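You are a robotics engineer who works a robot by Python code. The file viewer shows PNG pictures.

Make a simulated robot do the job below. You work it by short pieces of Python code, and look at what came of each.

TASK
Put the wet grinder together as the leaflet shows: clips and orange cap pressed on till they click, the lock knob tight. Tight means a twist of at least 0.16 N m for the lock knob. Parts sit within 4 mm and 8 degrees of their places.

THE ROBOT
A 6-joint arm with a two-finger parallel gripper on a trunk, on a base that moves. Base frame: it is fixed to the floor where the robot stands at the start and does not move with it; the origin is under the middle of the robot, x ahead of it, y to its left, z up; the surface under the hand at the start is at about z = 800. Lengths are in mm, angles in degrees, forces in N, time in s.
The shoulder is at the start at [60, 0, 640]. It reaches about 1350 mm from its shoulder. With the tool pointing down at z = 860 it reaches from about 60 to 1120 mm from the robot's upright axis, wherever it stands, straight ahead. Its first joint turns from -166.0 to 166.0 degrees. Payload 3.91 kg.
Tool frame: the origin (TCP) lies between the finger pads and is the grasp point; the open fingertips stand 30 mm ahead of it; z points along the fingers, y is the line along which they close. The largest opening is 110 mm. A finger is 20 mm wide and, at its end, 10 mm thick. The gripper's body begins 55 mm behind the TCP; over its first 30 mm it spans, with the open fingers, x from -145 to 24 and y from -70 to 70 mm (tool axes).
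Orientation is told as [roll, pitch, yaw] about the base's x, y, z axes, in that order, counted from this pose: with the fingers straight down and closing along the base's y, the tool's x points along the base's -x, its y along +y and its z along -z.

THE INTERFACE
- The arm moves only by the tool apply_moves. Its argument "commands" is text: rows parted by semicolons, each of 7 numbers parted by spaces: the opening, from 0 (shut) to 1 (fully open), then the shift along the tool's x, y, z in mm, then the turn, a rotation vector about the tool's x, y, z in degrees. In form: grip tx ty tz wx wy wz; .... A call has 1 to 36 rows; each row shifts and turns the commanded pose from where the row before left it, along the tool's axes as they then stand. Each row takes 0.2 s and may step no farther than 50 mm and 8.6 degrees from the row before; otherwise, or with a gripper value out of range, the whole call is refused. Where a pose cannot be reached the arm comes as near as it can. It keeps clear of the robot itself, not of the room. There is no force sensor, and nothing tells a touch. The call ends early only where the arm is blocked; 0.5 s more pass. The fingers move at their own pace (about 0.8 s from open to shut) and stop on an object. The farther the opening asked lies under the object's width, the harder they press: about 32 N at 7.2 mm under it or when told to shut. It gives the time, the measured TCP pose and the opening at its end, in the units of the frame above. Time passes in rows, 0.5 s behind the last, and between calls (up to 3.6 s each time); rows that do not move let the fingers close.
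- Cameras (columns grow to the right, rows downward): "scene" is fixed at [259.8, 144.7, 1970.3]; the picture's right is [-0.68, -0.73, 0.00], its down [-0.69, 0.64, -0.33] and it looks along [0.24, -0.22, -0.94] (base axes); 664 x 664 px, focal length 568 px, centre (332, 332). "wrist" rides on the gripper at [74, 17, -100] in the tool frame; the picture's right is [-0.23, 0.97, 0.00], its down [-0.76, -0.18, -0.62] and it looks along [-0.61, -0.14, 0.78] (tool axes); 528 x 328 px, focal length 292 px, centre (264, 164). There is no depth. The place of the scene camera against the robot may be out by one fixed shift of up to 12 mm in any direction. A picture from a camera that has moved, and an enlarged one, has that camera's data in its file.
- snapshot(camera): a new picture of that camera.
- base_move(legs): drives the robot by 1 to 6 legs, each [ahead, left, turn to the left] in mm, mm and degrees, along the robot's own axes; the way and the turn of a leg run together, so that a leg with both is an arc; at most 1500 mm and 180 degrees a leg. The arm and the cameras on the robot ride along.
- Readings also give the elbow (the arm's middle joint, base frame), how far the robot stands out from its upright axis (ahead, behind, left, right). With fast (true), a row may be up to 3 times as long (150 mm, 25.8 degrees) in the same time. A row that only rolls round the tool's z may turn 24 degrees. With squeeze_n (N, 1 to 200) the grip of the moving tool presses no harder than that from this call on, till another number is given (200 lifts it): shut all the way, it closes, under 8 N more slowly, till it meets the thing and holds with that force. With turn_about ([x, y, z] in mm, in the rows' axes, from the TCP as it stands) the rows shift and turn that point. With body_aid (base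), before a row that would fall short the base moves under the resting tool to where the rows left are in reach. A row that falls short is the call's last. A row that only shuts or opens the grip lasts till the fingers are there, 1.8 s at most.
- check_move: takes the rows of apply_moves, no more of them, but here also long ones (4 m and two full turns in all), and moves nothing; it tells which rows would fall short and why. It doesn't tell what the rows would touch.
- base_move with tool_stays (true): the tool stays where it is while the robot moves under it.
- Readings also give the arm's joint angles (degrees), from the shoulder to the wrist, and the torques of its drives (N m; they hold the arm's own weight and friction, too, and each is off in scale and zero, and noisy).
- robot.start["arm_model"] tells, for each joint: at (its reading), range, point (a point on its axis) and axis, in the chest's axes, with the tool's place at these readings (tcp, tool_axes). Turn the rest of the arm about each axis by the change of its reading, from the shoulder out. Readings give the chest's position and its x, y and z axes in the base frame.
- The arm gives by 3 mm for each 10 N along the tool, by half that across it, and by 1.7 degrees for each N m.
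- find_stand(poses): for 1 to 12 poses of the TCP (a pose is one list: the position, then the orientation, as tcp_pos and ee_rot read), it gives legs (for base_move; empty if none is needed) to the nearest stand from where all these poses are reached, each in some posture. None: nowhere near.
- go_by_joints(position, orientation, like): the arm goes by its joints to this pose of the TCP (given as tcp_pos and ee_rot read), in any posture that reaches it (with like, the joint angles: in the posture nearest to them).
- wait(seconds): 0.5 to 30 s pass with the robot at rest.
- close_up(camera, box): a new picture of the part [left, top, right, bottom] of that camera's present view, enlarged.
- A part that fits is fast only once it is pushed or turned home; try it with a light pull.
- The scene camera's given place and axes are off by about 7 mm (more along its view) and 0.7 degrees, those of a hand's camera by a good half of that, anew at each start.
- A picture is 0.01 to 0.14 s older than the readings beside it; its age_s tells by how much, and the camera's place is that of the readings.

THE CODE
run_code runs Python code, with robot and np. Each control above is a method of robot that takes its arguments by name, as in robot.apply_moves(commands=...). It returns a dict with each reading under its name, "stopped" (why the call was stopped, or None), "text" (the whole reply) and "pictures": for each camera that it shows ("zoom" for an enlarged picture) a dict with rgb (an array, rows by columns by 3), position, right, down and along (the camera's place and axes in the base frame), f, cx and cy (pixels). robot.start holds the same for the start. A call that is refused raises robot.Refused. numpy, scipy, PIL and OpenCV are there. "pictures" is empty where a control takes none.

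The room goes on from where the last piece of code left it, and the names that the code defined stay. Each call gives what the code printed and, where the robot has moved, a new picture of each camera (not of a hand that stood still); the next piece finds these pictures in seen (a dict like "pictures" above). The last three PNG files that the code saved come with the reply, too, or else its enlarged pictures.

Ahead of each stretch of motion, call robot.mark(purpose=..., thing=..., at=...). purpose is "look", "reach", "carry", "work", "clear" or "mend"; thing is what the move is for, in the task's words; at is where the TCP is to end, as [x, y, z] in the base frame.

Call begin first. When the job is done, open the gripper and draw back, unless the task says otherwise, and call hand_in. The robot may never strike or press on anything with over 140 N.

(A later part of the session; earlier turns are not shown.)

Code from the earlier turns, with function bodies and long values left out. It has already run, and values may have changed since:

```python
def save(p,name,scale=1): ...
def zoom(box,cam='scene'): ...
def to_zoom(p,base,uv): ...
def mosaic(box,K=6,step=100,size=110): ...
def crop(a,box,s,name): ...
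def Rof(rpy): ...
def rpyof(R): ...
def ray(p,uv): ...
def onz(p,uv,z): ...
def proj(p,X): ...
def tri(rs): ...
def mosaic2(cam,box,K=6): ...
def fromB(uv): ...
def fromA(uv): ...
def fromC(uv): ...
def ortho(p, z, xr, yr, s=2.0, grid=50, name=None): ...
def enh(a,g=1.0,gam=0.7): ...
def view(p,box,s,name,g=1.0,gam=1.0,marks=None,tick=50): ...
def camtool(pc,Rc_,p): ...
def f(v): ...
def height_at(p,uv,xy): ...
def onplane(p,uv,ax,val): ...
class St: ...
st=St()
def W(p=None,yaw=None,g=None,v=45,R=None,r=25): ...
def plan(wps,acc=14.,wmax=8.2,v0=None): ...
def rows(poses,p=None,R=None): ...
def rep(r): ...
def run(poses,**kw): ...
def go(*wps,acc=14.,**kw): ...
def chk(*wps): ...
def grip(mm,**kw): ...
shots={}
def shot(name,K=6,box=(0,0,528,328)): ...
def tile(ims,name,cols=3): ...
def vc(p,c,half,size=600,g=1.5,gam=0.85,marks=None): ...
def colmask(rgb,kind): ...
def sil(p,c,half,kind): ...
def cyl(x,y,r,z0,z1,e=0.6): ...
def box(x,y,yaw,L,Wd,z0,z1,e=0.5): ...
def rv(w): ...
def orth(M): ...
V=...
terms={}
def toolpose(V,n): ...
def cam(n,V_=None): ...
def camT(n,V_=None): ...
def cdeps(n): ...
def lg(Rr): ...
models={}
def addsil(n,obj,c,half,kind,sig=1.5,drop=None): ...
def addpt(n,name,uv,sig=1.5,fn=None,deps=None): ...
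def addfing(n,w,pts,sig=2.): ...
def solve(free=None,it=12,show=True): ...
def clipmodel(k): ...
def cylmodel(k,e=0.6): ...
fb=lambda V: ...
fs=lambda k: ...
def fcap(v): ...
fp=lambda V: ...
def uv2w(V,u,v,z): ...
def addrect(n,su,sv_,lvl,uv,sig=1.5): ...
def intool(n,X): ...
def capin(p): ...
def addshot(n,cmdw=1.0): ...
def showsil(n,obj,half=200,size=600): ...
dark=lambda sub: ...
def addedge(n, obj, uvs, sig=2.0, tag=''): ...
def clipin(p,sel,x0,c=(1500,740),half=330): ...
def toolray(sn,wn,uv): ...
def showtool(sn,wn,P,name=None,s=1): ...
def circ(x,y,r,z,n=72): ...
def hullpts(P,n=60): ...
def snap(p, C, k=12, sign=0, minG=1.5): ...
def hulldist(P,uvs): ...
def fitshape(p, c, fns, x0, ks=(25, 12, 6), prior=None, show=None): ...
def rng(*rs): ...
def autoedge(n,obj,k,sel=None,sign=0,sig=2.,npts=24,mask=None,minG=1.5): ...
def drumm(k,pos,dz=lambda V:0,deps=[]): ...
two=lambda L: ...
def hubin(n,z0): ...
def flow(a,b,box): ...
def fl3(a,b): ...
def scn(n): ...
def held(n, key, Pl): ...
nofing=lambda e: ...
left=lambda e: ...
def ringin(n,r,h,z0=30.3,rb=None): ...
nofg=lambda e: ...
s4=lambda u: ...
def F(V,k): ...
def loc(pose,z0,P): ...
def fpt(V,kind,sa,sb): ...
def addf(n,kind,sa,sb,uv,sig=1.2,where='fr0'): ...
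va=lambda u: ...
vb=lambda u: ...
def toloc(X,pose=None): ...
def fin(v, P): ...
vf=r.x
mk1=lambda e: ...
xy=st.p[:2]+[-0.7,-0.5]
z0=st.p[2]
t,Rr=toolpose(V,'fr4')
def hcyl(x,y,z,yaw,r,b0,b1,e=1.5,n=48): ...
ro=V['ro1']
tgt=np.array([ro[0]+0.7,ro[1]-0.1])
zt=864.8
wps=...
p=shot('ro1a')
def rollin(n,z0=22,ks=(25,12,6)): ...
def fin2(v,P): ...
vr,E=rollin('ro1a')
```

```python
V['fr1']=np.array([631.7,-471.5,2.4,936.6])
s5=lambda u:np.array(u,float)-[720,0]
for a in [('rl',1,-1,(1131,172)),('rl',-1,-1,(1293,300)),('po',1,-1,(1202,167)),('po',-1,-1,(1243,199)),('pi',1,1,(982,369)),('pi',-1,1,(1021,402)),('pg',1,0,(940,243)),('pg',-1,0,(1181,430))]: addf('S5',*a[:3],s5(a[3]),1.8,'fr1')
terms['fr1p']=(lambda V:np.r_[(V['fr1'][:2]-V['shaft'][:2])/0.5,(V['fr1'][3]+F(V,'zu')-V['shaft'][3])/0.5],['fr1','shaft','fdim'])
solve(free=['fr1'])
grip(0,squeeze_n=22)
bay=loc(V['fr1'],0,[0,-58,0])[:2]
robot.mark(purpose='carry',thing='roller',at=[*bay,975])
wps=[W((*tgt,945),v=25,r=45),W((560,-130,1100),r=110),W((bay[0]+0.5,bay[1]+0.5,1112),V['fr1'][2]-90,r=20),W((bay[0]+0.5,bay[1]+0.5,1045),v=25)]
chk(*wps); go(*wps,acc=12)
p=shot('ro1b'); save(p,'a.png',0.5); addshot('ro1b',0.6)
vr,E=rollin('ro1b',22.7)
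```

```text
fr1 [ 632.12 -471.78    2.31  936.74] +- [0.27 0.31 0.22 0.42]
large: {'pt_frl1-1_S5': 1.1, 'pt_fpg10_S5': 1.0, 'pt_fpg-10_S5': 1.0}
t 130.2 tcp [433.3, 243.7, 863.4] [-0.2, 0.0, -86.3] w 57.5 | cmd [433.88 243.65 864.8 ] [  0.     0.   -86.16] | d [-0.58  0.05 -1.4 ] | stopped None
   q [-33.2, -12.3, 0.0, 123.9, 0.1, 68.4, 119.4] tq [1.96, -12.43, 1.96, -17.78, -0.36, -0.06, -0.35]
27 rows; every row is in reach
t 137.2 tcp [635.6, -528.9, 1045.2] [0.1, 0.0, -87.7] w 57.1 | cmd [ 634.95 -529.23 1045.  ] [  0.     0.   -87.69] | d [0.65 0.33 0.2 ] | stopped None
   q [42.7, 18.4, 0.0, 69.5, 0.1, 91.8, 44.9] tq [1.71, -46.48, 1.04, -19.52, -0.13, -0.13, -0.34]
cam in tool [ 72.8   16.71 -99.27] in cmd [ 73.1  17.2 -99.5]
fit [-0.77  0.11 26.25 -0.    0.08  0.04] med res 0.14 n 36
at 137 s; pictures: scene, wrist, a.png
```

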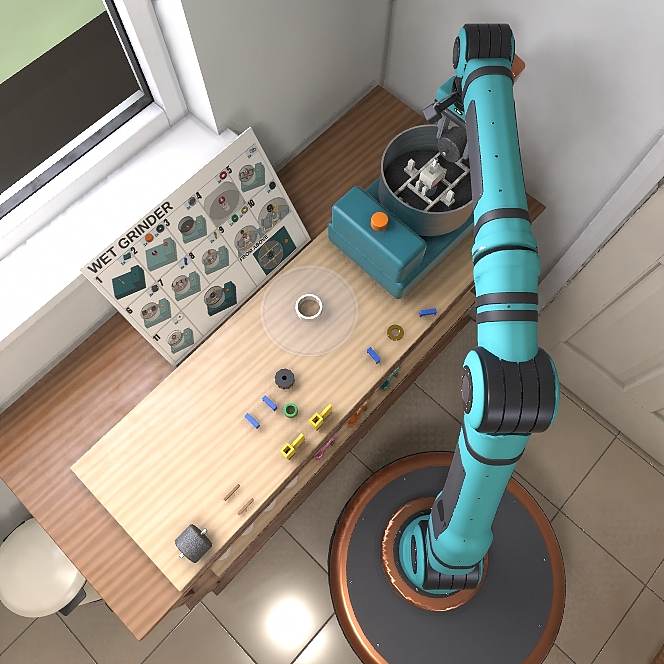

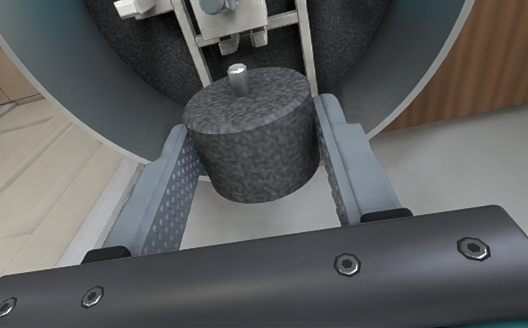

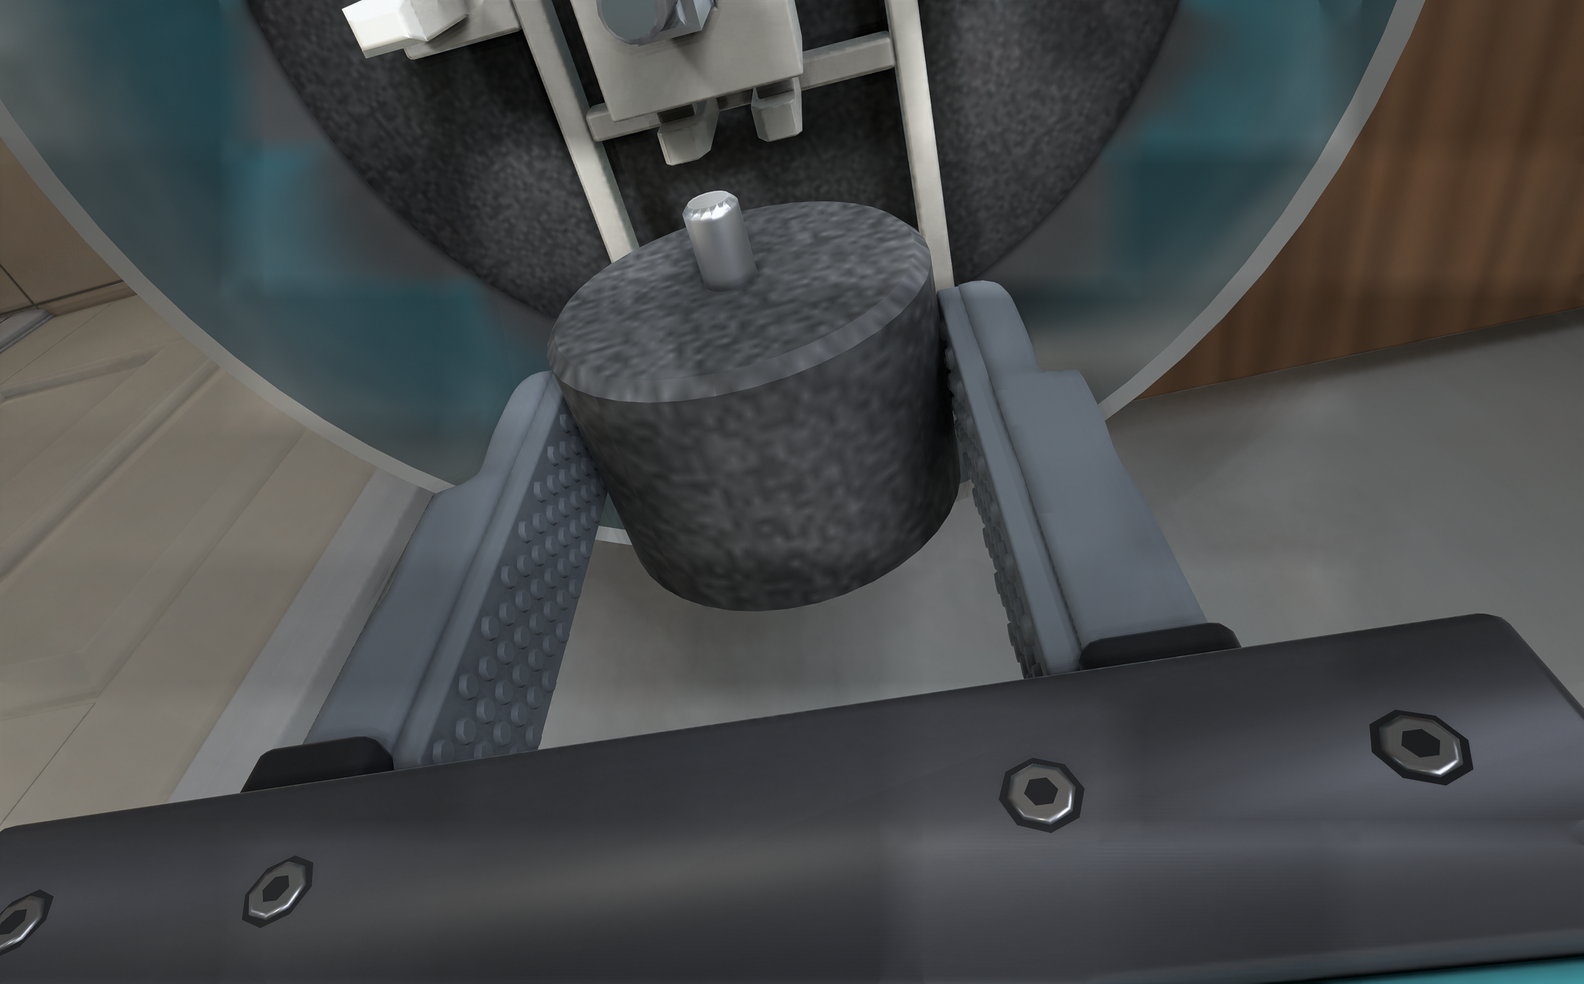

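```python
n='ro1b'
addf(n,'bt',-1,-1,(1224,242),3,'fr1');addf(n,'bt',1,-1,(1606,147),3,'fr1')
solve(free=['T_'+n])
mk2=lambda e:(e[:,0]<860)|(e[:,0]>2240)
autoedge(n,'dsro',14,None,0,3,mask=mk2);autoedge(n,'dsri',14,None,1,3,mask=mk2)
solve(free=['T_'+n,'fr1'])
view(shots[n],(1100,0,1750,400),2,'a.png',1.2,1.0,proj(cam(n),loc(V['fr1'],V['fr1'][3],[fpt(V,*a) for a in[('bt',-1,-1),('bt',1,-1),('pi',-1,-1),('pi',1,-1)]])),50)
p=shot('ro1c',box=(150,40,370,220)); vr,E=rollin('ro1c',26.3)
e=intool(n,loc(V['fr1'],V['drum'][6]+V['dseat'][2]+29,[0,-58,0])); print(e)
d=st.R@np.r_[e[:2]-vr[:2],0]; xy=st.p[:2]+d[:2]; z=st.p[2]-(e[2]-vr[2]); print(xy,z,d)
assert np.abs(d).max()<3
go(W((*xy,z+34),v=22),W((*xy,z+18),v=7),W((*xy,z+0.3),v=9))
p=shot('ro1d'); save(p,'b.png',0.5); vr,E=rollin('ro1d',27)
```

```text
T_ro1b [-0.02 -1.04 -0.17 -0.02 -0.05 -0.01] +- [0.19 0.18 0.46 0.09 0.09 0.09]
large: {}
fr1 [ 631.91 -471.31    2.29  937.14] +- [0.18 0.23 0.21 0.36]
T_ro1b [-0.25 -0.68 -0.25  0.01 -0.02 -0.  ] +- [0.19 0.23 0.15 0.09 0.08 0.09]
large: {'pt_frl1-1_S5': 1.1, 'pt_fpg-10_S5': 1.2}
cam in tool [ 72.8   16.71 -99.27] in cmd [ 73.1  17.2 -99.5]
fit [-0.78  0.1  26.25 -0.    0.11  0.07] med res 0.16 n 36
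[ 0.64 -0.47 93.57]
[ 634.32 -527.83] 977.6765917570062 [-0.63  1.4   0.  ]
t 139.3 tcp [634.1, -526.8, 978.5] [0.1, 0.0, -87.7] w 57.1 | cmd [ 634.32 -527.83  977.98] [  0.     0.   -87.69] | d [-0.22  1.03  0.52] | stopped None
   q [42.6, 17.8, 0.0, 77.3, 0.1, 84.6, 45.0] tq [0.64, -46.07, 1.77, -19.11, -0.14, -0.33, -0.37]
cam in tool [  73.51   16.34 -100.57] in cmd [  74.55   15.99 -101.12]
fit [-0.31 -0.15 26.05 -0.    2.53  2.5 ] med res 0.59 n 21
at 139 s; pictures: scene, wrist, a.png, b.png
```

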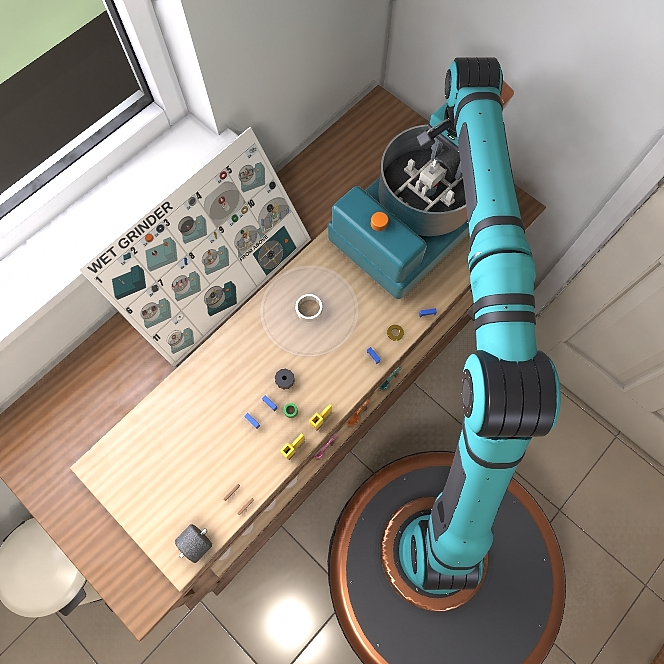

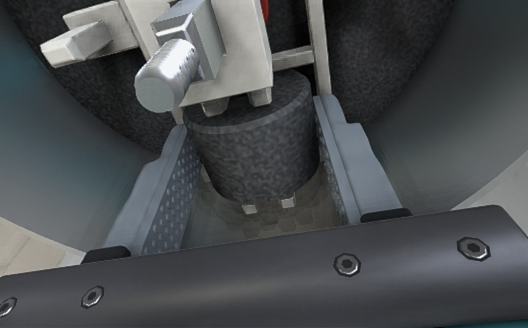

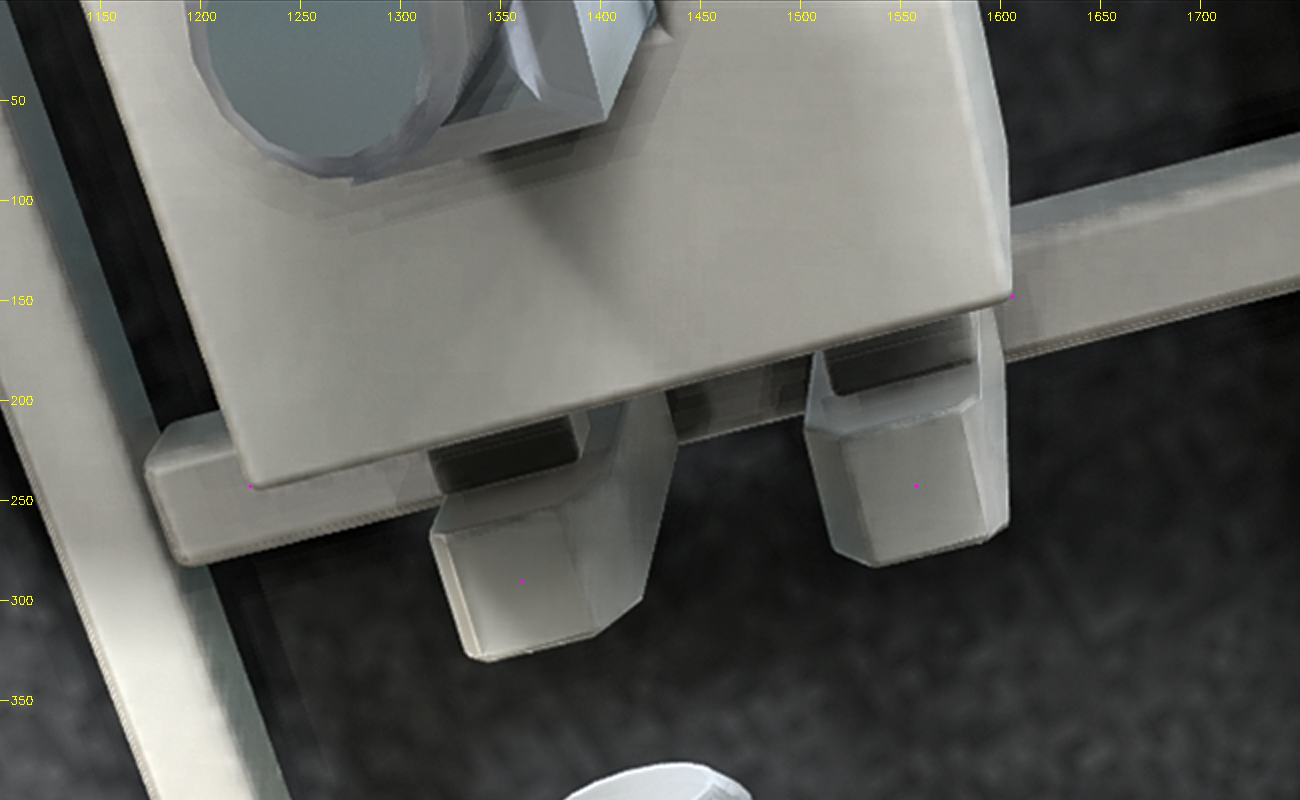

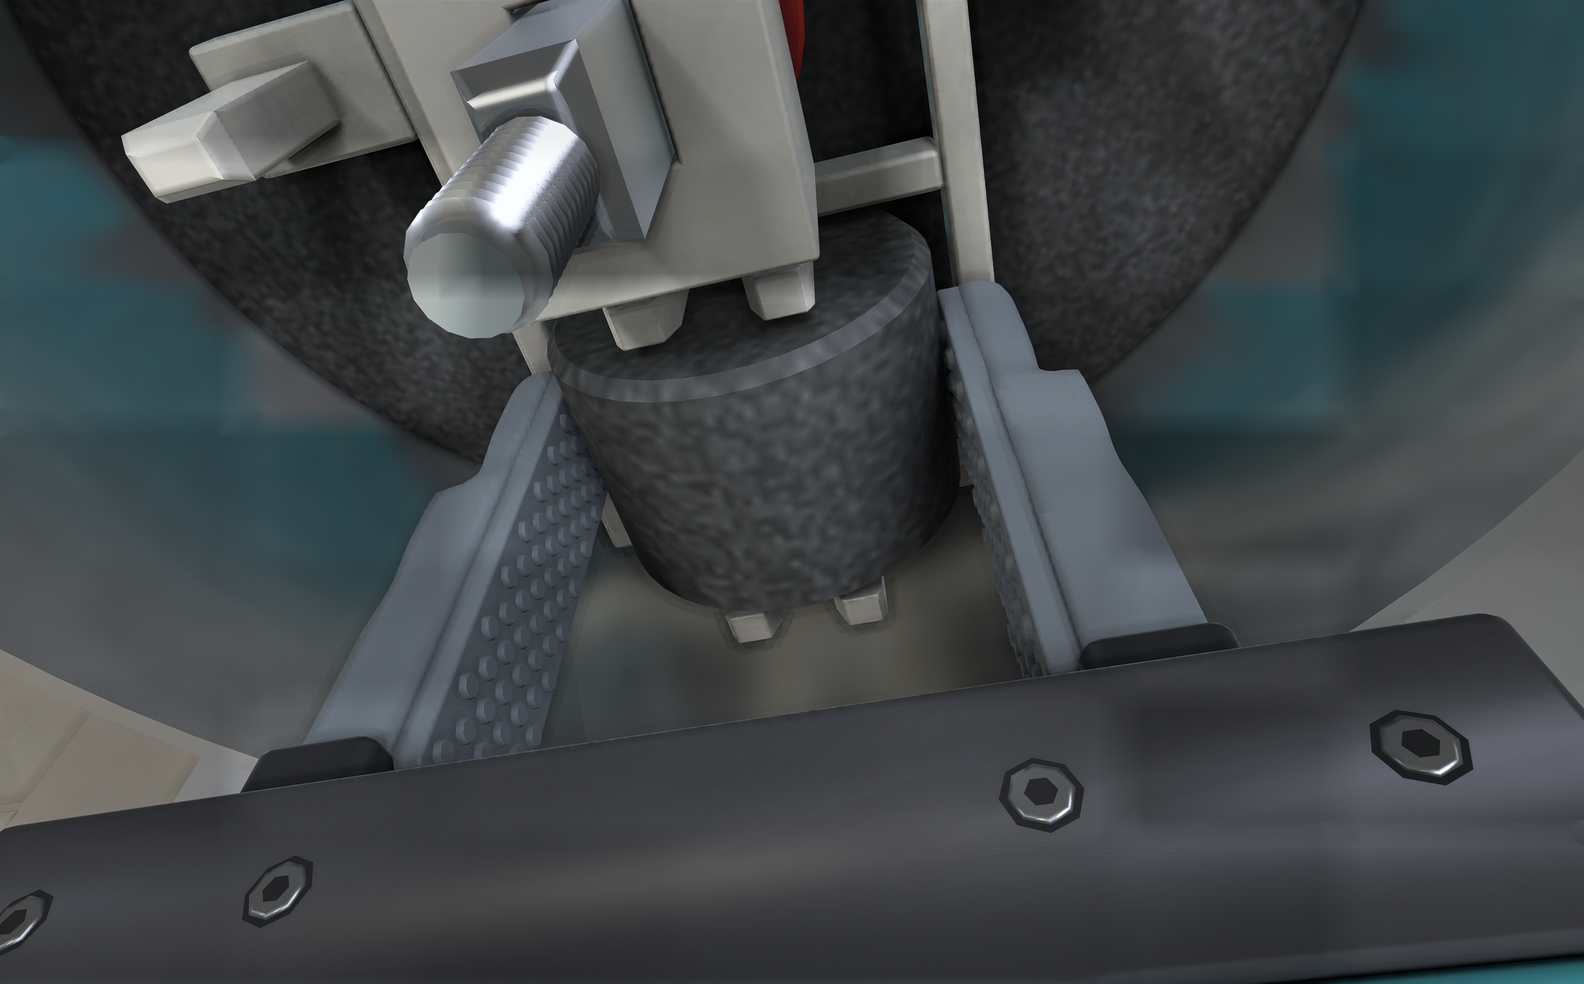

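```python
robot.mark(purpose='clear',thing='roller',at=[*xy,1070])
grip(69)
ro=V['ro2']; tgt=np.array([ro[0]+0.7,ro[1]+0.4]); zt=861.8
robot.mark(purpose='reach',thing='roller',at=[*ro[:2],860.5])
wps=[W((*xy,1078),v=30,r=22),W((500,-30,1050),g=72,r=120),W((*tgt,935),ro[2]-90,r=35),W((*tgt,895),v=22),W((*tgt,zt),v=12)]
chk(*wps); go(*wps)
p=shot('ro2a'); addshot('ro2a',0.6)
vr,E=rollin('ro2a',19.5)
shots['S6']=mosaic2('scene',[375,120,495,240],K=6)
tile([vc(p,(1530,760),520,720,marks=E[0]),enh(shots['S6']['rgb'],1.3,0.9)],'b.png',2)
```

```text
t 139.8 tcp [633.7, -526.4, 980.3] [0.0, 0.1, -87.7] w 69.0 | cmd [ 634.32 -527.83  977.98] [  0.     0.   -87.69] | d [-0.62  1.43  2.32] | stopped None
   q [42.6, 17.7, 0.0, 77.4, 0.1, 84.6, 45.0] tq [0.48, -42.47, 0.9, -18.05, -0.03, -0.31, -0.31]
31 rows; every row is in reach
t 147.2 tcp [424.4, 352.0, 860.0] [0.0, -0.1, -86.1] w 71.7 | cmd [426.68 353.82 861.8 ] [  0.     0.   -86.06] | d [-2.28 -1.82 -1.8 ] | stopped None
   q [-44.3, -6.1, 0.0, 118.7, -0.2, 67.4, 130.5] tq [1.24, -18.98, 0.48, -17.01, -0.05, -0.16, -0.31]
cam in tool [ 75.49  17.79 -99.63] in cmd [ 73.99  15.43 -97.7 ]
fit [-0.95  1.63 19.05 -0.    0.31  0.04] med res 0.34 n 38
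crop origin (1010, 240) scale 0.6923076923076923
at 147 s; pictures: scene, wrist, b.png
```

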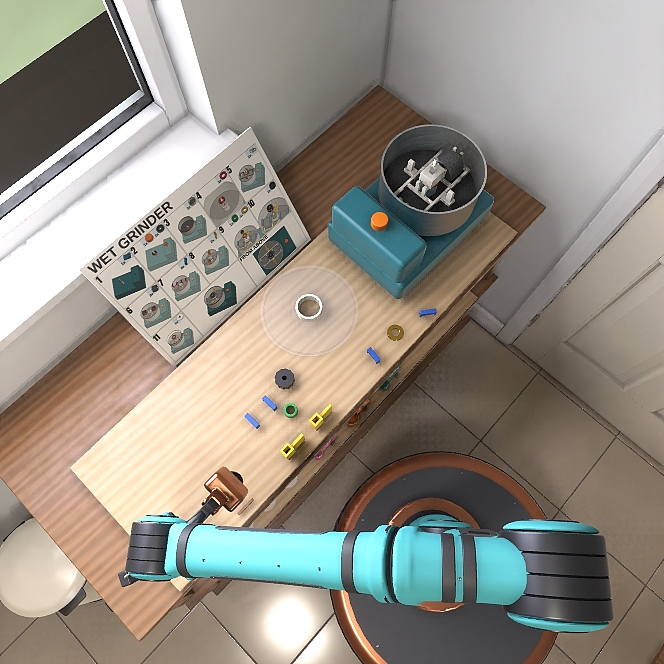

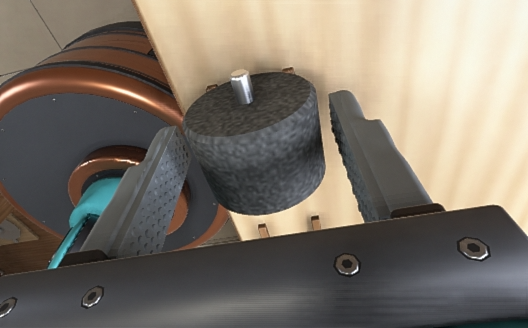

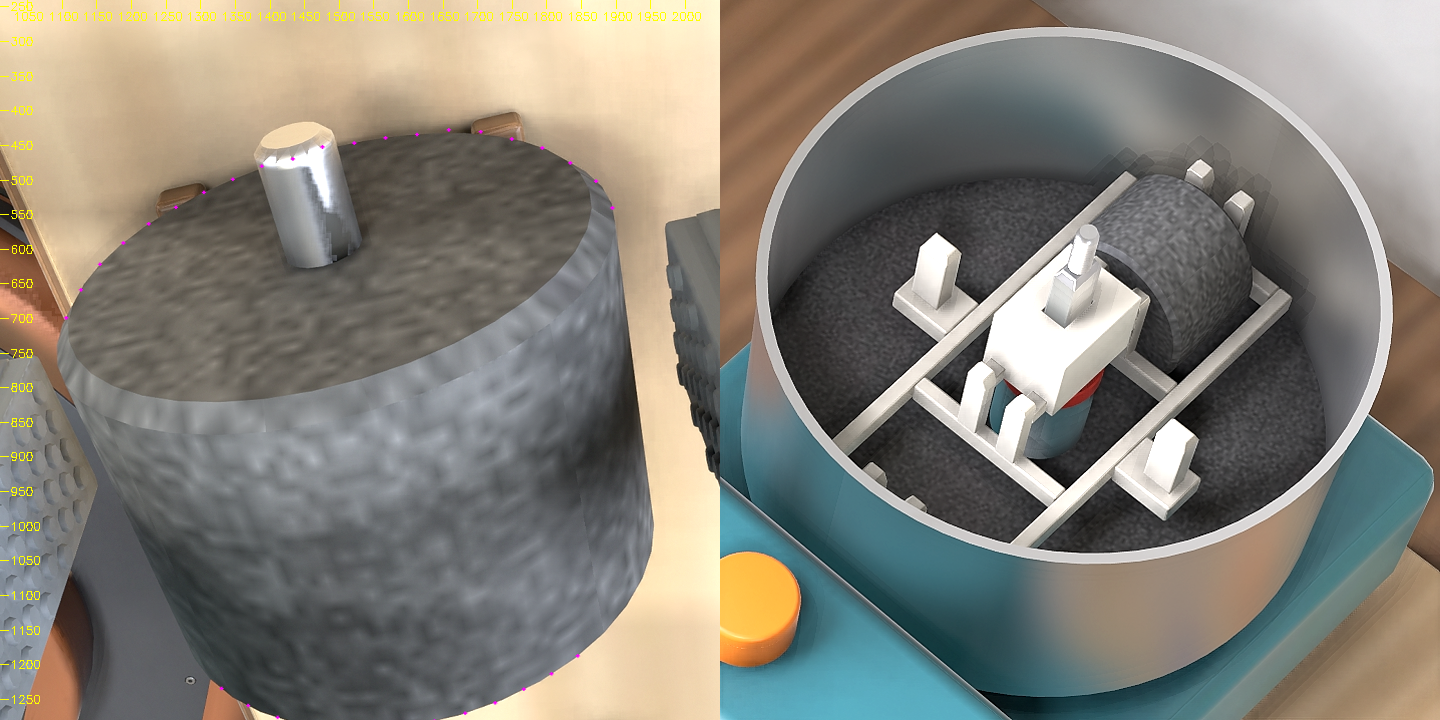

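```python
d=st.R@np.array([-0.5,1.6,0]); xy=st.p[:2]+d[:2]
go(W((*xy,zt),g=66,v=2))
grip(0,squeeze_n=22)
p=shot('ro2g',box=(150,40,370,220)); vr,E=rollin('ro2g',19)
bay=loc(V['fr1'],0,[0,58,0])[:2]
robot.mark(purpose='carry',thing='roller',at=[*bay,975])
wps=[W((*xy,945),v=25,r=45),W((560,-90,1078),r=110),W((bay[0]+0.4,bay[1]+0.4,1082),V['fr1'][2]-90,r=20),W((bay[0]+0.4,bay[1]+0.4,1045),v=25)]
chk(*wps); go(*wps,acc=12)
p=shot('ro2b'); save(p,'a.png',0.5); addshot('ro2b',0.6)
vr,E=rollin('ro2b',21)
```

```text
t 147.9 tcp [426.2, 353.8, 859.6] [-0.1, -0.1, -86.1] w 66.1 | cmd [428.31 353.44 861.8 ] [  0.     0.   -86.06] | d [-2.11  0.36 -2.2 ] | stopped None
   q [-44.2, -5.9, 0.0, 118.6, -0.2, 67.4, 130.3] tq [0.57, -18.26, 1.56, -17.65, -0.06, -0.15, -0.32]
t 149.1 tcp [425.6, 352.6, 860.1] [-0.4, -0.3, -86.1] w 57.3 | cmd [428.31 353.44 861.8 ] [  0.     0.   -86.06] | d [-2.71 -0.84 -1.7 ] | stopped None
   q [-44.1, -5.9, 0.0, 118.5, -0.1, 67.7, 130.3] tq [0.96, -18.49, 1.1, -16.56, -0.28, -0.12, -0.34]
cam in tool [  75.72   17.42 -101.12] in cmd [ 75.58  15.41 -98.9 ]
fit [-0.84  0.08 19.19 -0.    0.4   0.07] med res 0.22 n 37
26 rows; every row is in reach
t 155.5 tcp [630.4, -412.6, 1045.5] [0.0, 0.0, -87.3] w 57.7 | cmd [ 630.   -412.96 1045.  ] [  0.     0.   -87.71] | d [0.4  0.36 0.5 ] | stopped None
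   q [36.0, 10.3, 0.0, 80.5, 0.1, 89.0, 51.4] tq [0.65, -37.53, 1.4, -20.23, -0.03, -0.25, -0.37]
cam in tool [ 73.13  18.06 -99.2 ] in cmd [ 73.6   17.95 -99.7 ]
fit [-1.75 -0.13 22.69  0.   -0.76  0.62] med res 0.52 n 28
at 156 s; pictures: scene, wrist, a.png
```

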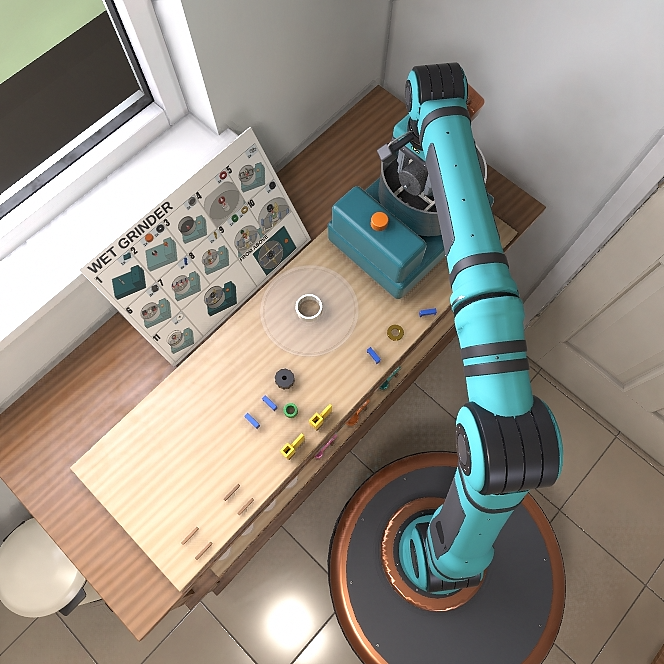

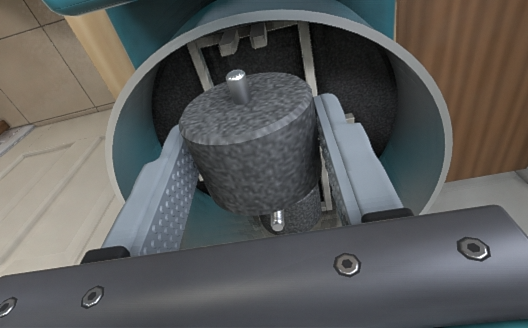

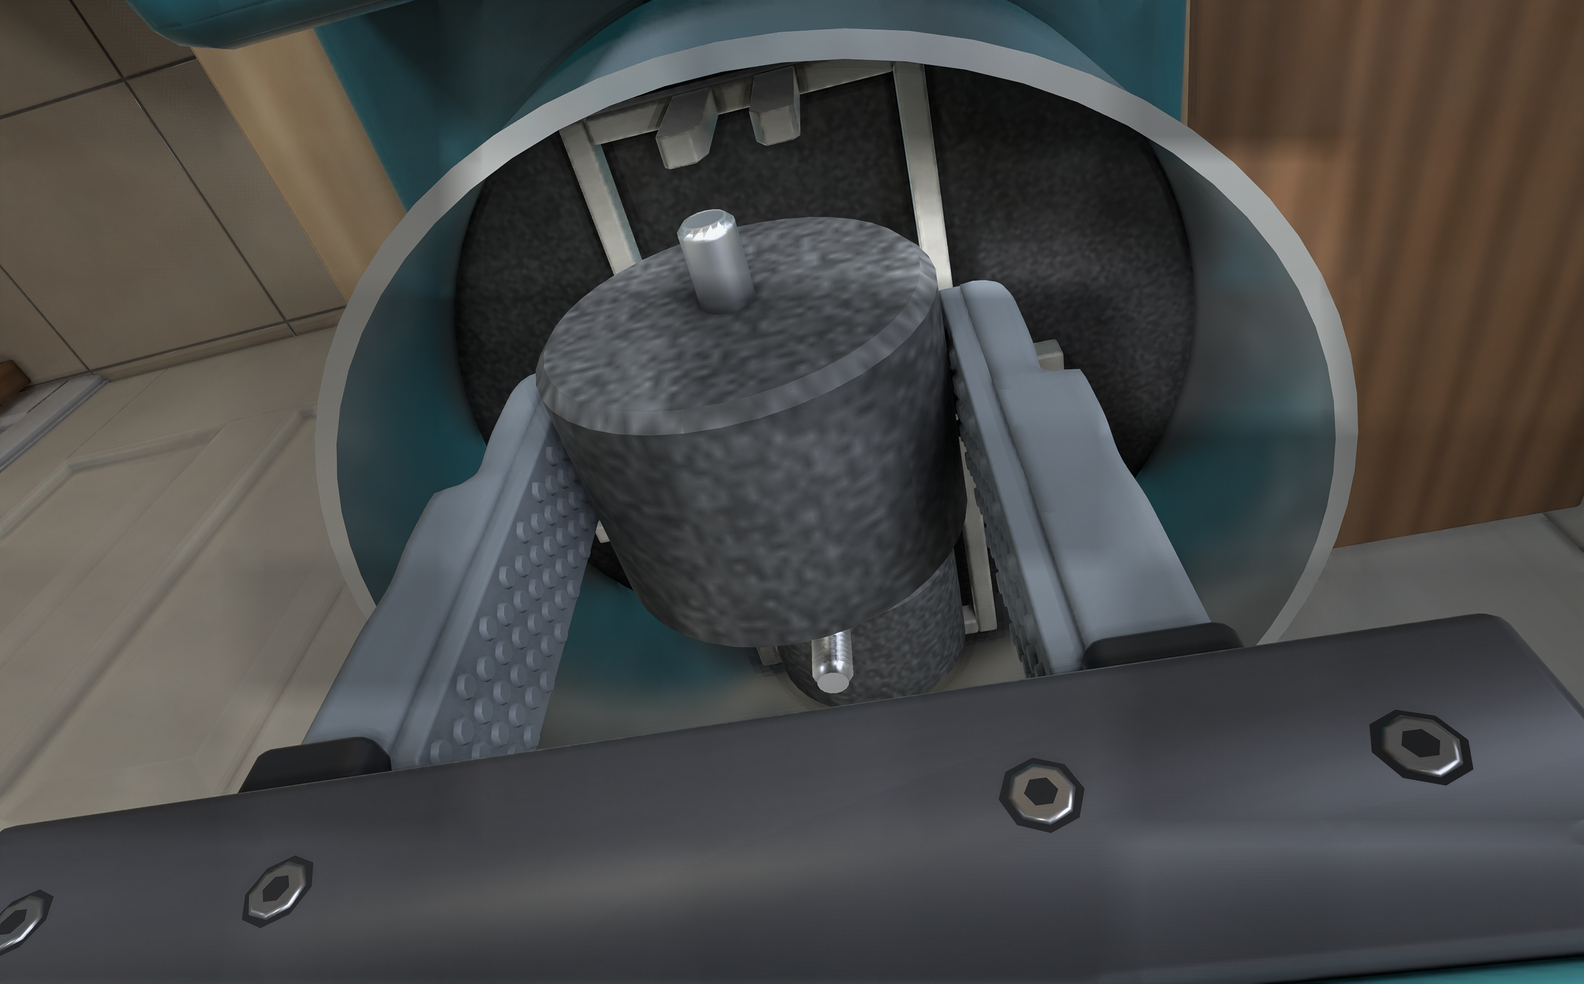

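```python
n='ro2b'
vr,E=rollin(n,19.3,ks=(10,6,4))
addpt(n,'sht',(1666,1366),2,fs(4),['shaft'])
solve(free=['T_'+n])
mk3=lambda e:~((e[:,0]>720)&(e[:,0]<2500)&(e[:,1]>1000))&(e[:,1]<1240)
autoedge(n,'dsro',12,None,0,3,mask=mk3);autoedge(n,'dsri',12,None,1,3,mask=mk3)
solve(free=['T_'+n])
PP=proj(cam(n),loc(V['fr1'],V['fr1'][3],[fpt(V,*a) for a in[('po',-1,1),('po',1,1),('rl',1,-1)]])); print(PP)
tile([vc(shots[n],(1460,260),170,700,marks=PP),vc(shots[n],(1530,860),480,700,marks=np.r_[E[0],PP])],'a.png',2)
e=intool(n,loc(V['fr1'],V['drum'][6]+V['dseat'][2]+29,[0,58,0])); print(e)
```

```text
fit [-0.78  0.09 19.12 -0.    0.35  0.03] med res 0.12 n 37
T_ro2b [ 0.12 -0.24  0.01  0.    0.03  0.23] +- [0.2  0.34 0.32 0.09 0.09 0.1 ]
large: {}
T_ro2b [ 0.14  0.09 -0.03  0.    0.04  0.23] +- [0.15 0.09 0.17 0.09 0.08 0.1 ]
large: {}
[[1365.77  302.52]
 [1562.01  256.04]
 [1990.04 1261.48]]
crop origin (1290, 90) scale 2.0588235294117645
crop origin (1050, 380) scale 0.7291666666666666
[-0.47 -0.51 93.79]
at 156 s; pictures: a.png
```

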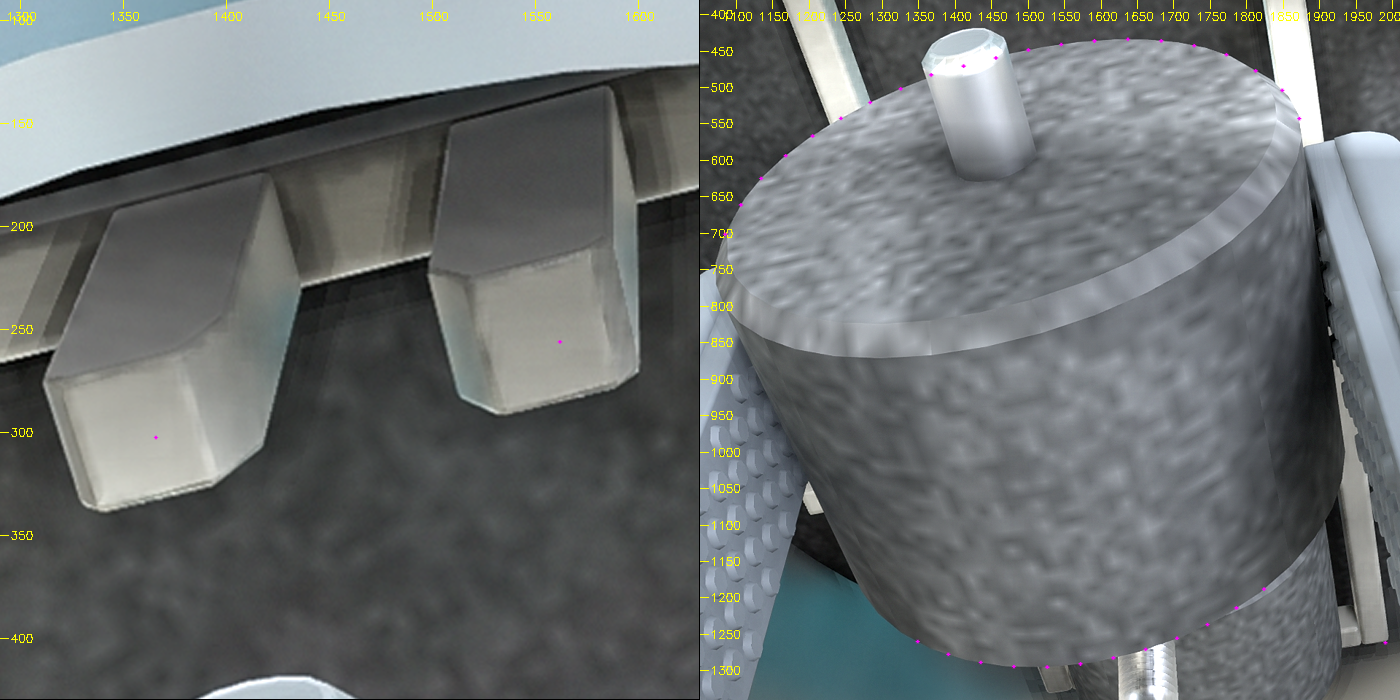

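```python
for k in [k for k in terms if k.endswith('_S5') and k.startswith('pt_f')]: terms.pop(k)
addf(n,'po',-1,1,(1358,298),1.5,'fr1');addf(n,'po',1,1,(1554.5,251),1.5,'fr1')
solve(free=['T_'+n,'fr1'])
e=intool(n,loc(V['fr1'],V['fr1'][3]+F(V,'zr'),[0,58,0])); print(e)
d=st.R@np.r_[e[:2]-vr[:2],0]; xy=st.p[:2]+d[:2]; z=st.p[2]-(e[2]-31); print(xy,z,d)
yw=V['fr1'][2]-90-V['T_'+n][5]
go(W((*xy,z+30),yw,v=22),W((*xy,z+12),v=7),W((*xy,z),v=7))
p=shot('ro2d'); save(p,'b.png',0.5)
```

```text
fr1 [ 631.67 -471.11    2.56  936.43] +- [0.15 0.15 0.14 0.45]
T_ro2b [ 0.17  0.06 -0.   -0.02  0.04  0.22] +- [0.14 0.09 0.17 0.09 0.08 0.1 ]
large: {'pt_fbt1-1_ro1b': 1.1}
[ -0.19  -1.02 101.6 ]
[ 628.86 -412.41] 974.3976520317148 [-1.14  0.55  0.  ]
t 157.6 tcp [629.4, -410.5, 974.9] [-0.1, 0.1, -87.3] w 57.7 | cmd [ 628.86 -412.41  974.4 ] [  0.     0.   -87.67] | d [0.54 1.91 0.5 ] | stopped None
   q [35.8, 10.1, 0.0, 88.0, 0.1, 81.7, 51.5] tq [1.74, -36.75, 1.55, -20.33, -0.04, -0.4, -0.27]
cam in tool [  74.27   16.53 -100.8 ] in cmd [  76.08   16.85 -101.4 ]
at 158 s; pictures: scene, wrist, b.png
```

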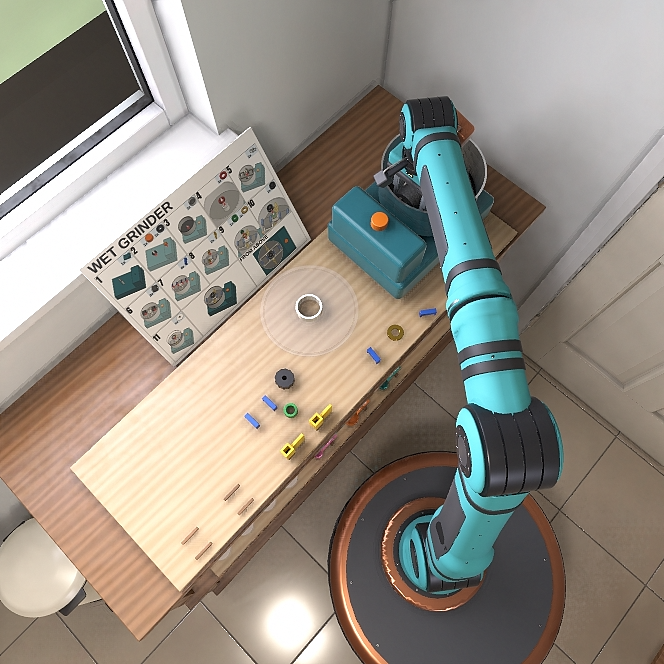

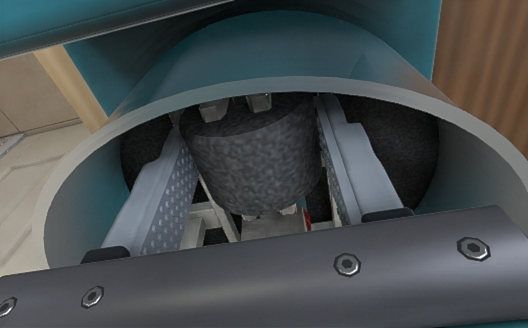

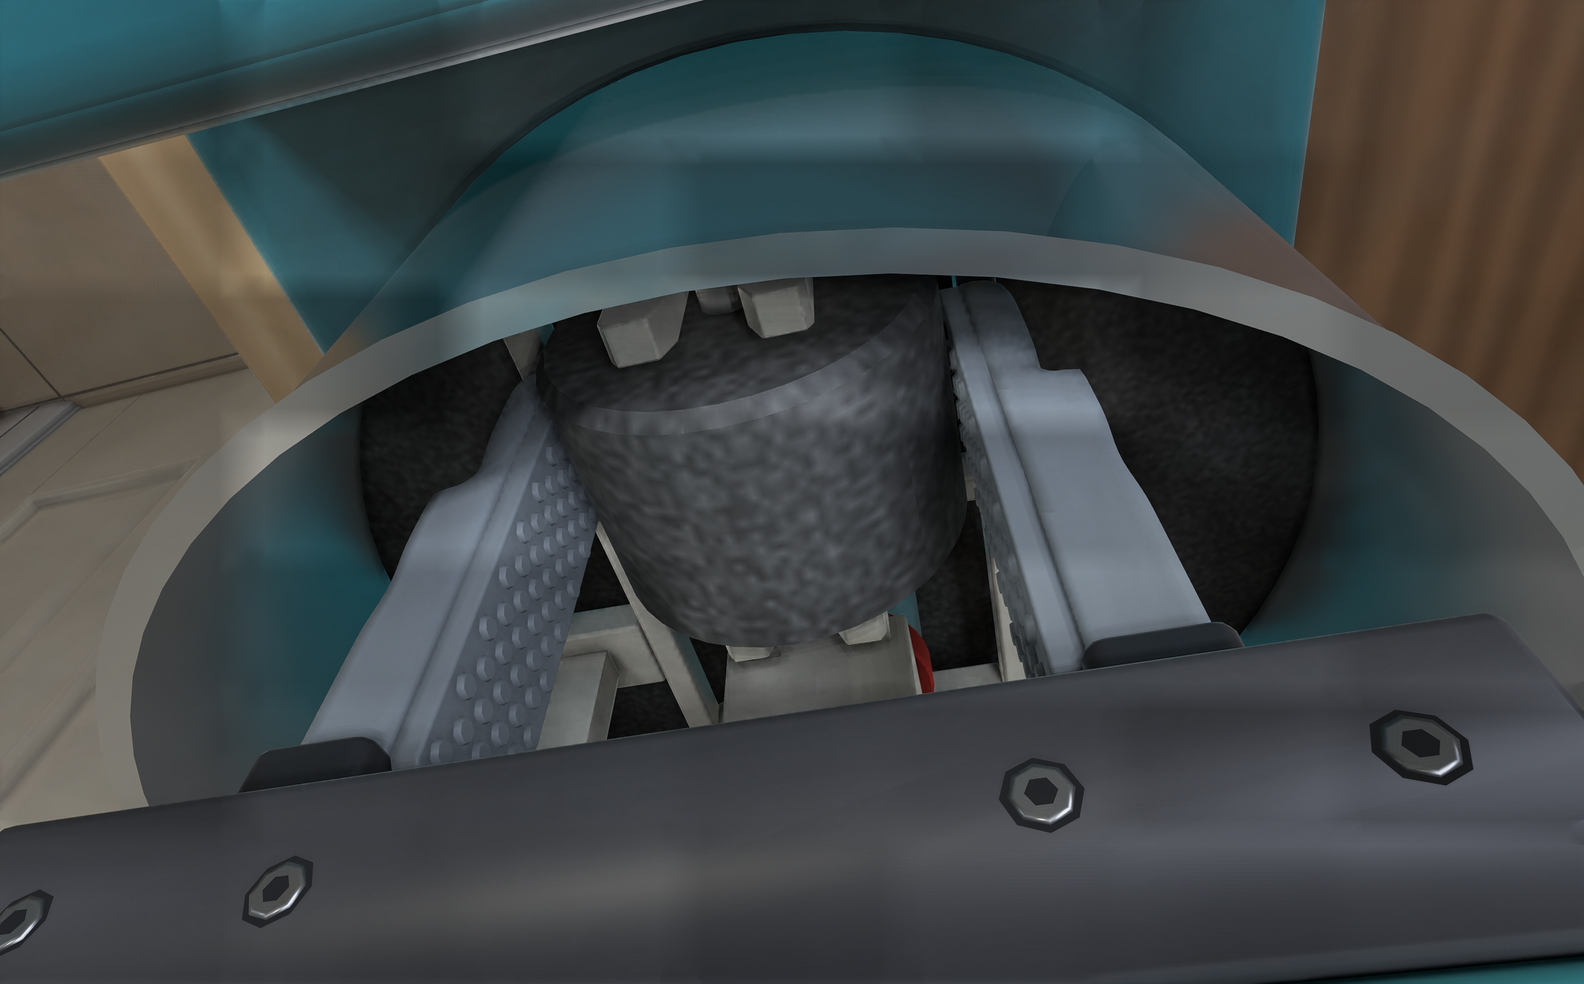

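```python
robot.mark(purpose='clear',thing='roller',at=[*xy,1050])
grip(0,squeeze_n=2)
grip(69,squeeze_n=15)
c=V['clipC']; tgt=loc(c,0,[0,3,0])[:2]+[0.2,0.8]
robot.mark(purpose='reach',thing='clip',at=[*tgt,852.5])
wps=[W((*xy,1052),v=30,r=22),W((590,-180,1045),g=44,r=100),W((*tgt,900),c[2]-90,g=42)]
chk(*wps); go(*wps)
p=shot('cC1'); addshot('cC1',0.6); save(p,'a.png',0.5)
def addclip(n,k,sig=2,half=230,drop=None): addsil(n,k,proj(cam(n),[*V[k][:2],822]),half,'blue',sig,drop)
addclip('cC1','clipC'); addclip('cC1','clipD',half=260)
terms.pop('sil_clipC_S0')
solve(free=['clipC','clipD','T_cC1'])
e=intool('cC1',[*V['clipC'][:2],V['zb'][0]]);print(e)
shots['S7']=mosaic2('scene',[375,120,495,240],K=6); save(shots['S7'],'b.png')
```

```text
t 158.2 tcp [629.2, -410.8, 974.0] [-0.1, 0.2, -87.3] w 57.9 | cmd [ 628.86 -412.41  974.4 ] [  0.     0.   -87.67] | d [ 0.34  1.61 -0.4 ] | stopped None
   q [35.9, 10.2, 0.0, 88.0, 0.1, 81.7, 51.4] tq [0.78, -38.14, 1.49, -20.2, -0.02, -0.25, -0.41]
t 158.8 tcp [628.7, -410.5, 974.4] [0.3, -0.2, -87.3] w 68.9 | cmd [ 628.86 -412.41  974.4 ] [  0.     0.   -87.67] | d [-0.16  1.91  0.  ] | stopped None
   q [35.9, 10.0, 0.0, 88.2, 0.0, 81.3, 51.5] tq [0.71, -35.74, 1.49, -17.73, -0.14, -0.45, -0.28]
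18 rows; every row is in reach
t 163.3 tcp [534.6, 80.5, 898.3] [-0.1, -0.1, -85.4] w 42.8 | cmd [535.17  78.52 900.  ] [  0.     0.   -85.79] | d [-0.57  1.98 -1.7 ] | stopped None
   q [-9.8, -9.8, 0.0, 117.8, -0.2, 71.9, 95.4] tq [1.52, -14.44, 1.57, -18.26, -0.09, -0.27, -0.28]
cam in tool [  74.58   17.07 -101.96] in cmd [  76.88   16.32 -100.1 ]
clipC [535.    74.84   3.74] +- [0.09 0.1  0.32]
clipD [531.59 124.6    3.98] +- [0.08 0.08 0.28]
T_cC1 [-0.33  2.65 -0.83 -0.03  0.04  0.22] +- [0.15 0.18 0.34 0.09 0.09 0.09]
large: {'pose_cC1': 1.5, 'sil_clipD_cC1': 1.1}
[-6.29 -0.26 86.67]
at 163 s; pictures: scene, wrist, a.png, b.png
```

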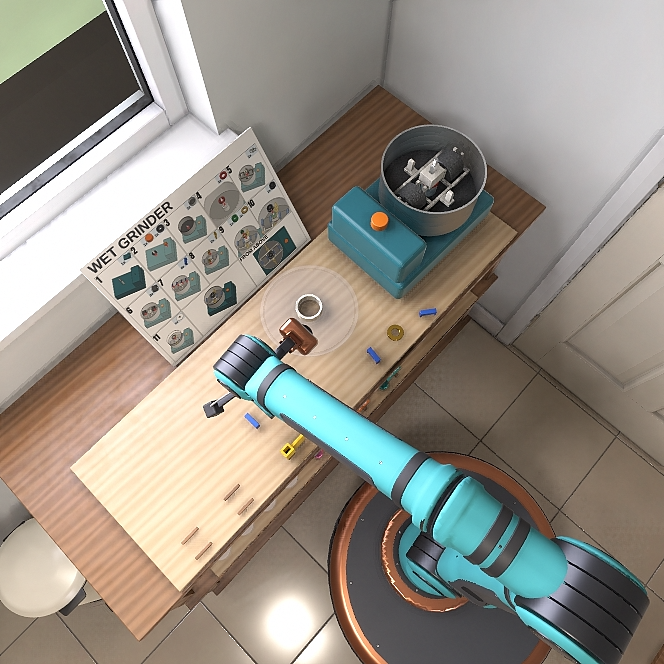

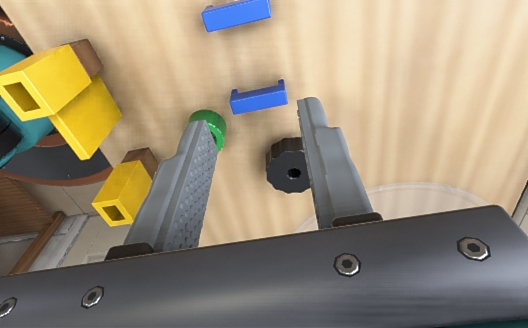

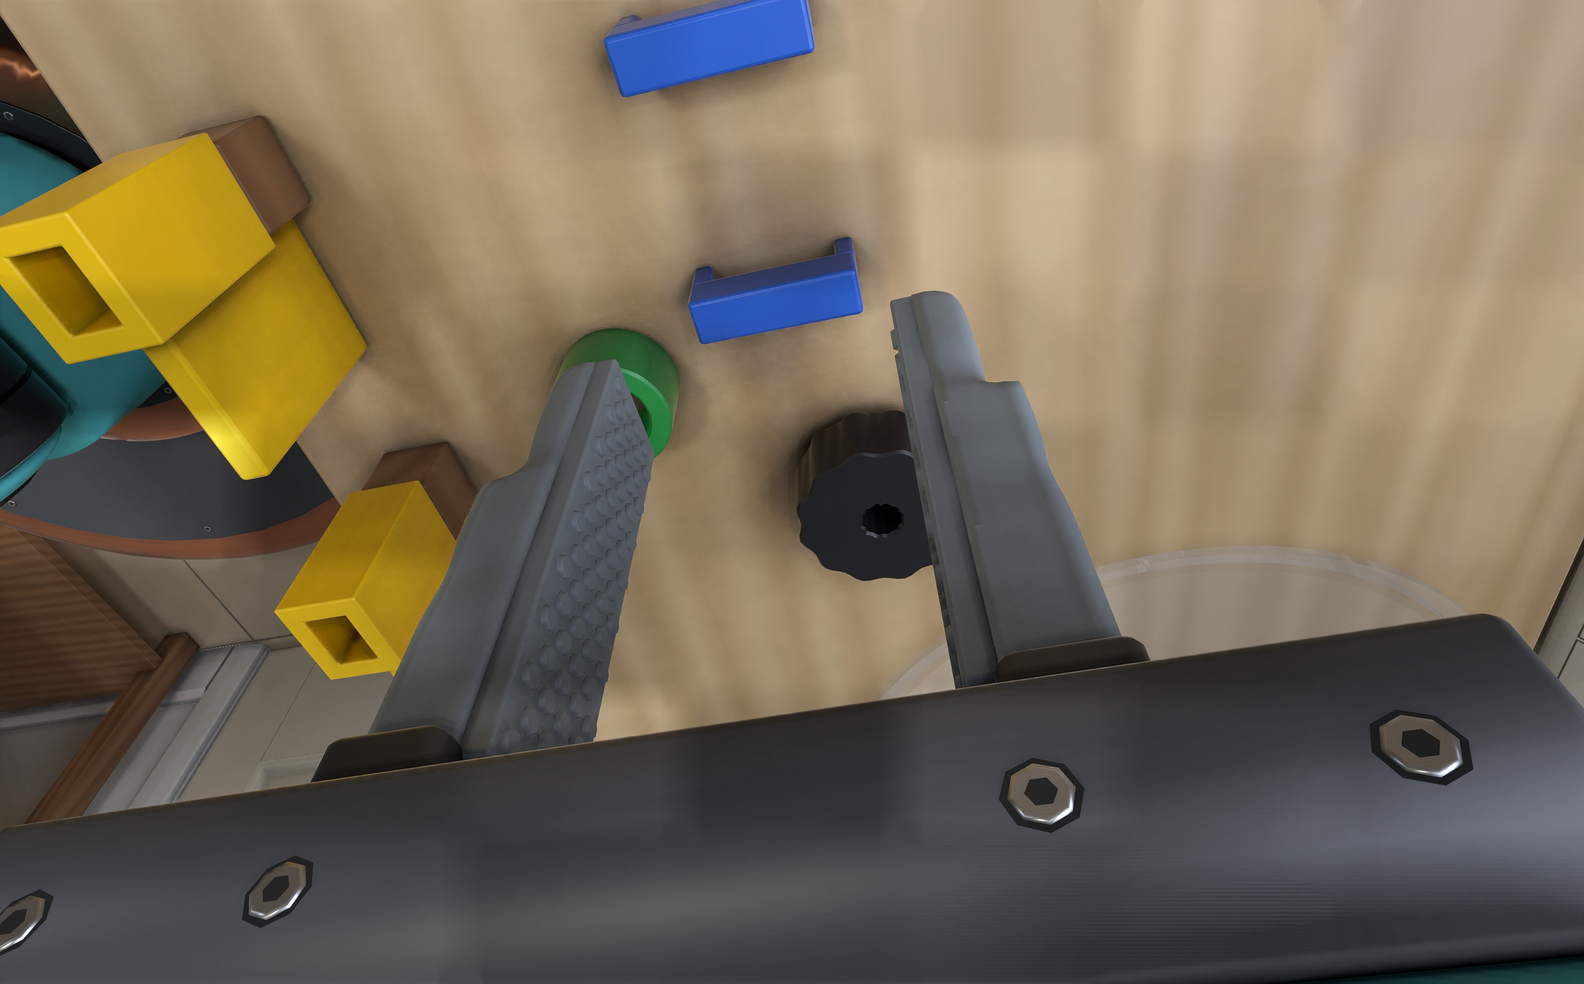

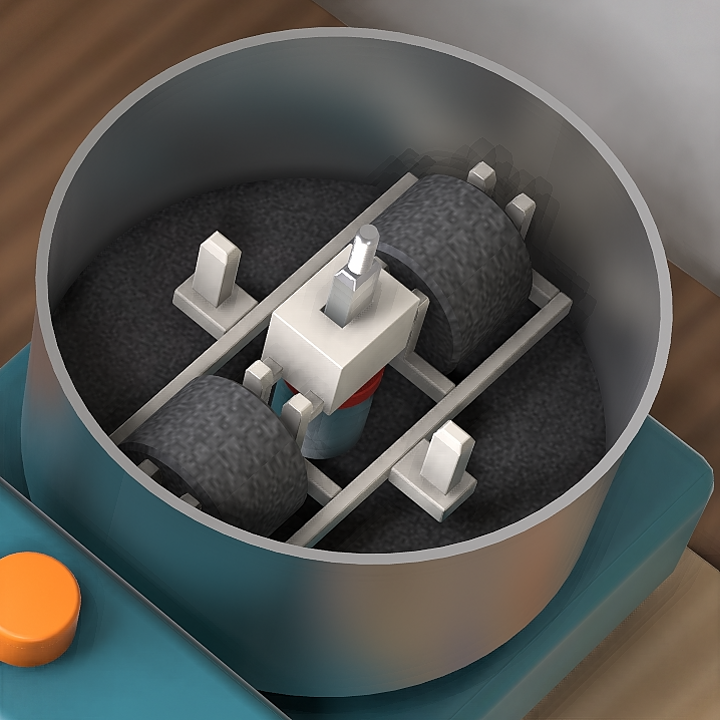

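```python
def fr6(v,P): return (np.asarray(P,float)-[0,0,26])@rv([v[4],v[5],0]).T
def frw(v,P): # x,y,yaw,z0,tilt about a, tilt about b
    return loc(v[:3],v[3]+26,fr6(v,P))
KP=[('rl',1,-1),('rl',-1,-1),('po',1,-1),('po',-1,-1),('pi',1,1),('pi',-1,1),('pg',1,0),('pg',-1,0),('bt',1,1),('bt',-1,1),('bt',-1,-1)]
mk=proj(cam('S7'),frw(np.r_[V['fr1'],0,0],[fpt(V,*a) for a in KP]))
a=view(shots['S6'],(160,140,600,560),2.05,None,1.2,1.0,mk,20);b=view(shots['S7'],(160,140,600,560),2.05,None,1.2,1.0,mk,20)
tile([a,b],'a.png',2); print(mk)
```

```text
[[406.93 172.77]
 [571.95 299.68]
 [481.41 170.85]
 [521.85 201.74]
 [261.57 372.28]
 [302.15 404.66]
 [221.56 246.01]
 [458.47 432.97]
 [273.87 314.58]
 [344.22 370.28]
 [420.82 299.49]]
at 163 s; pictures: a.png
```

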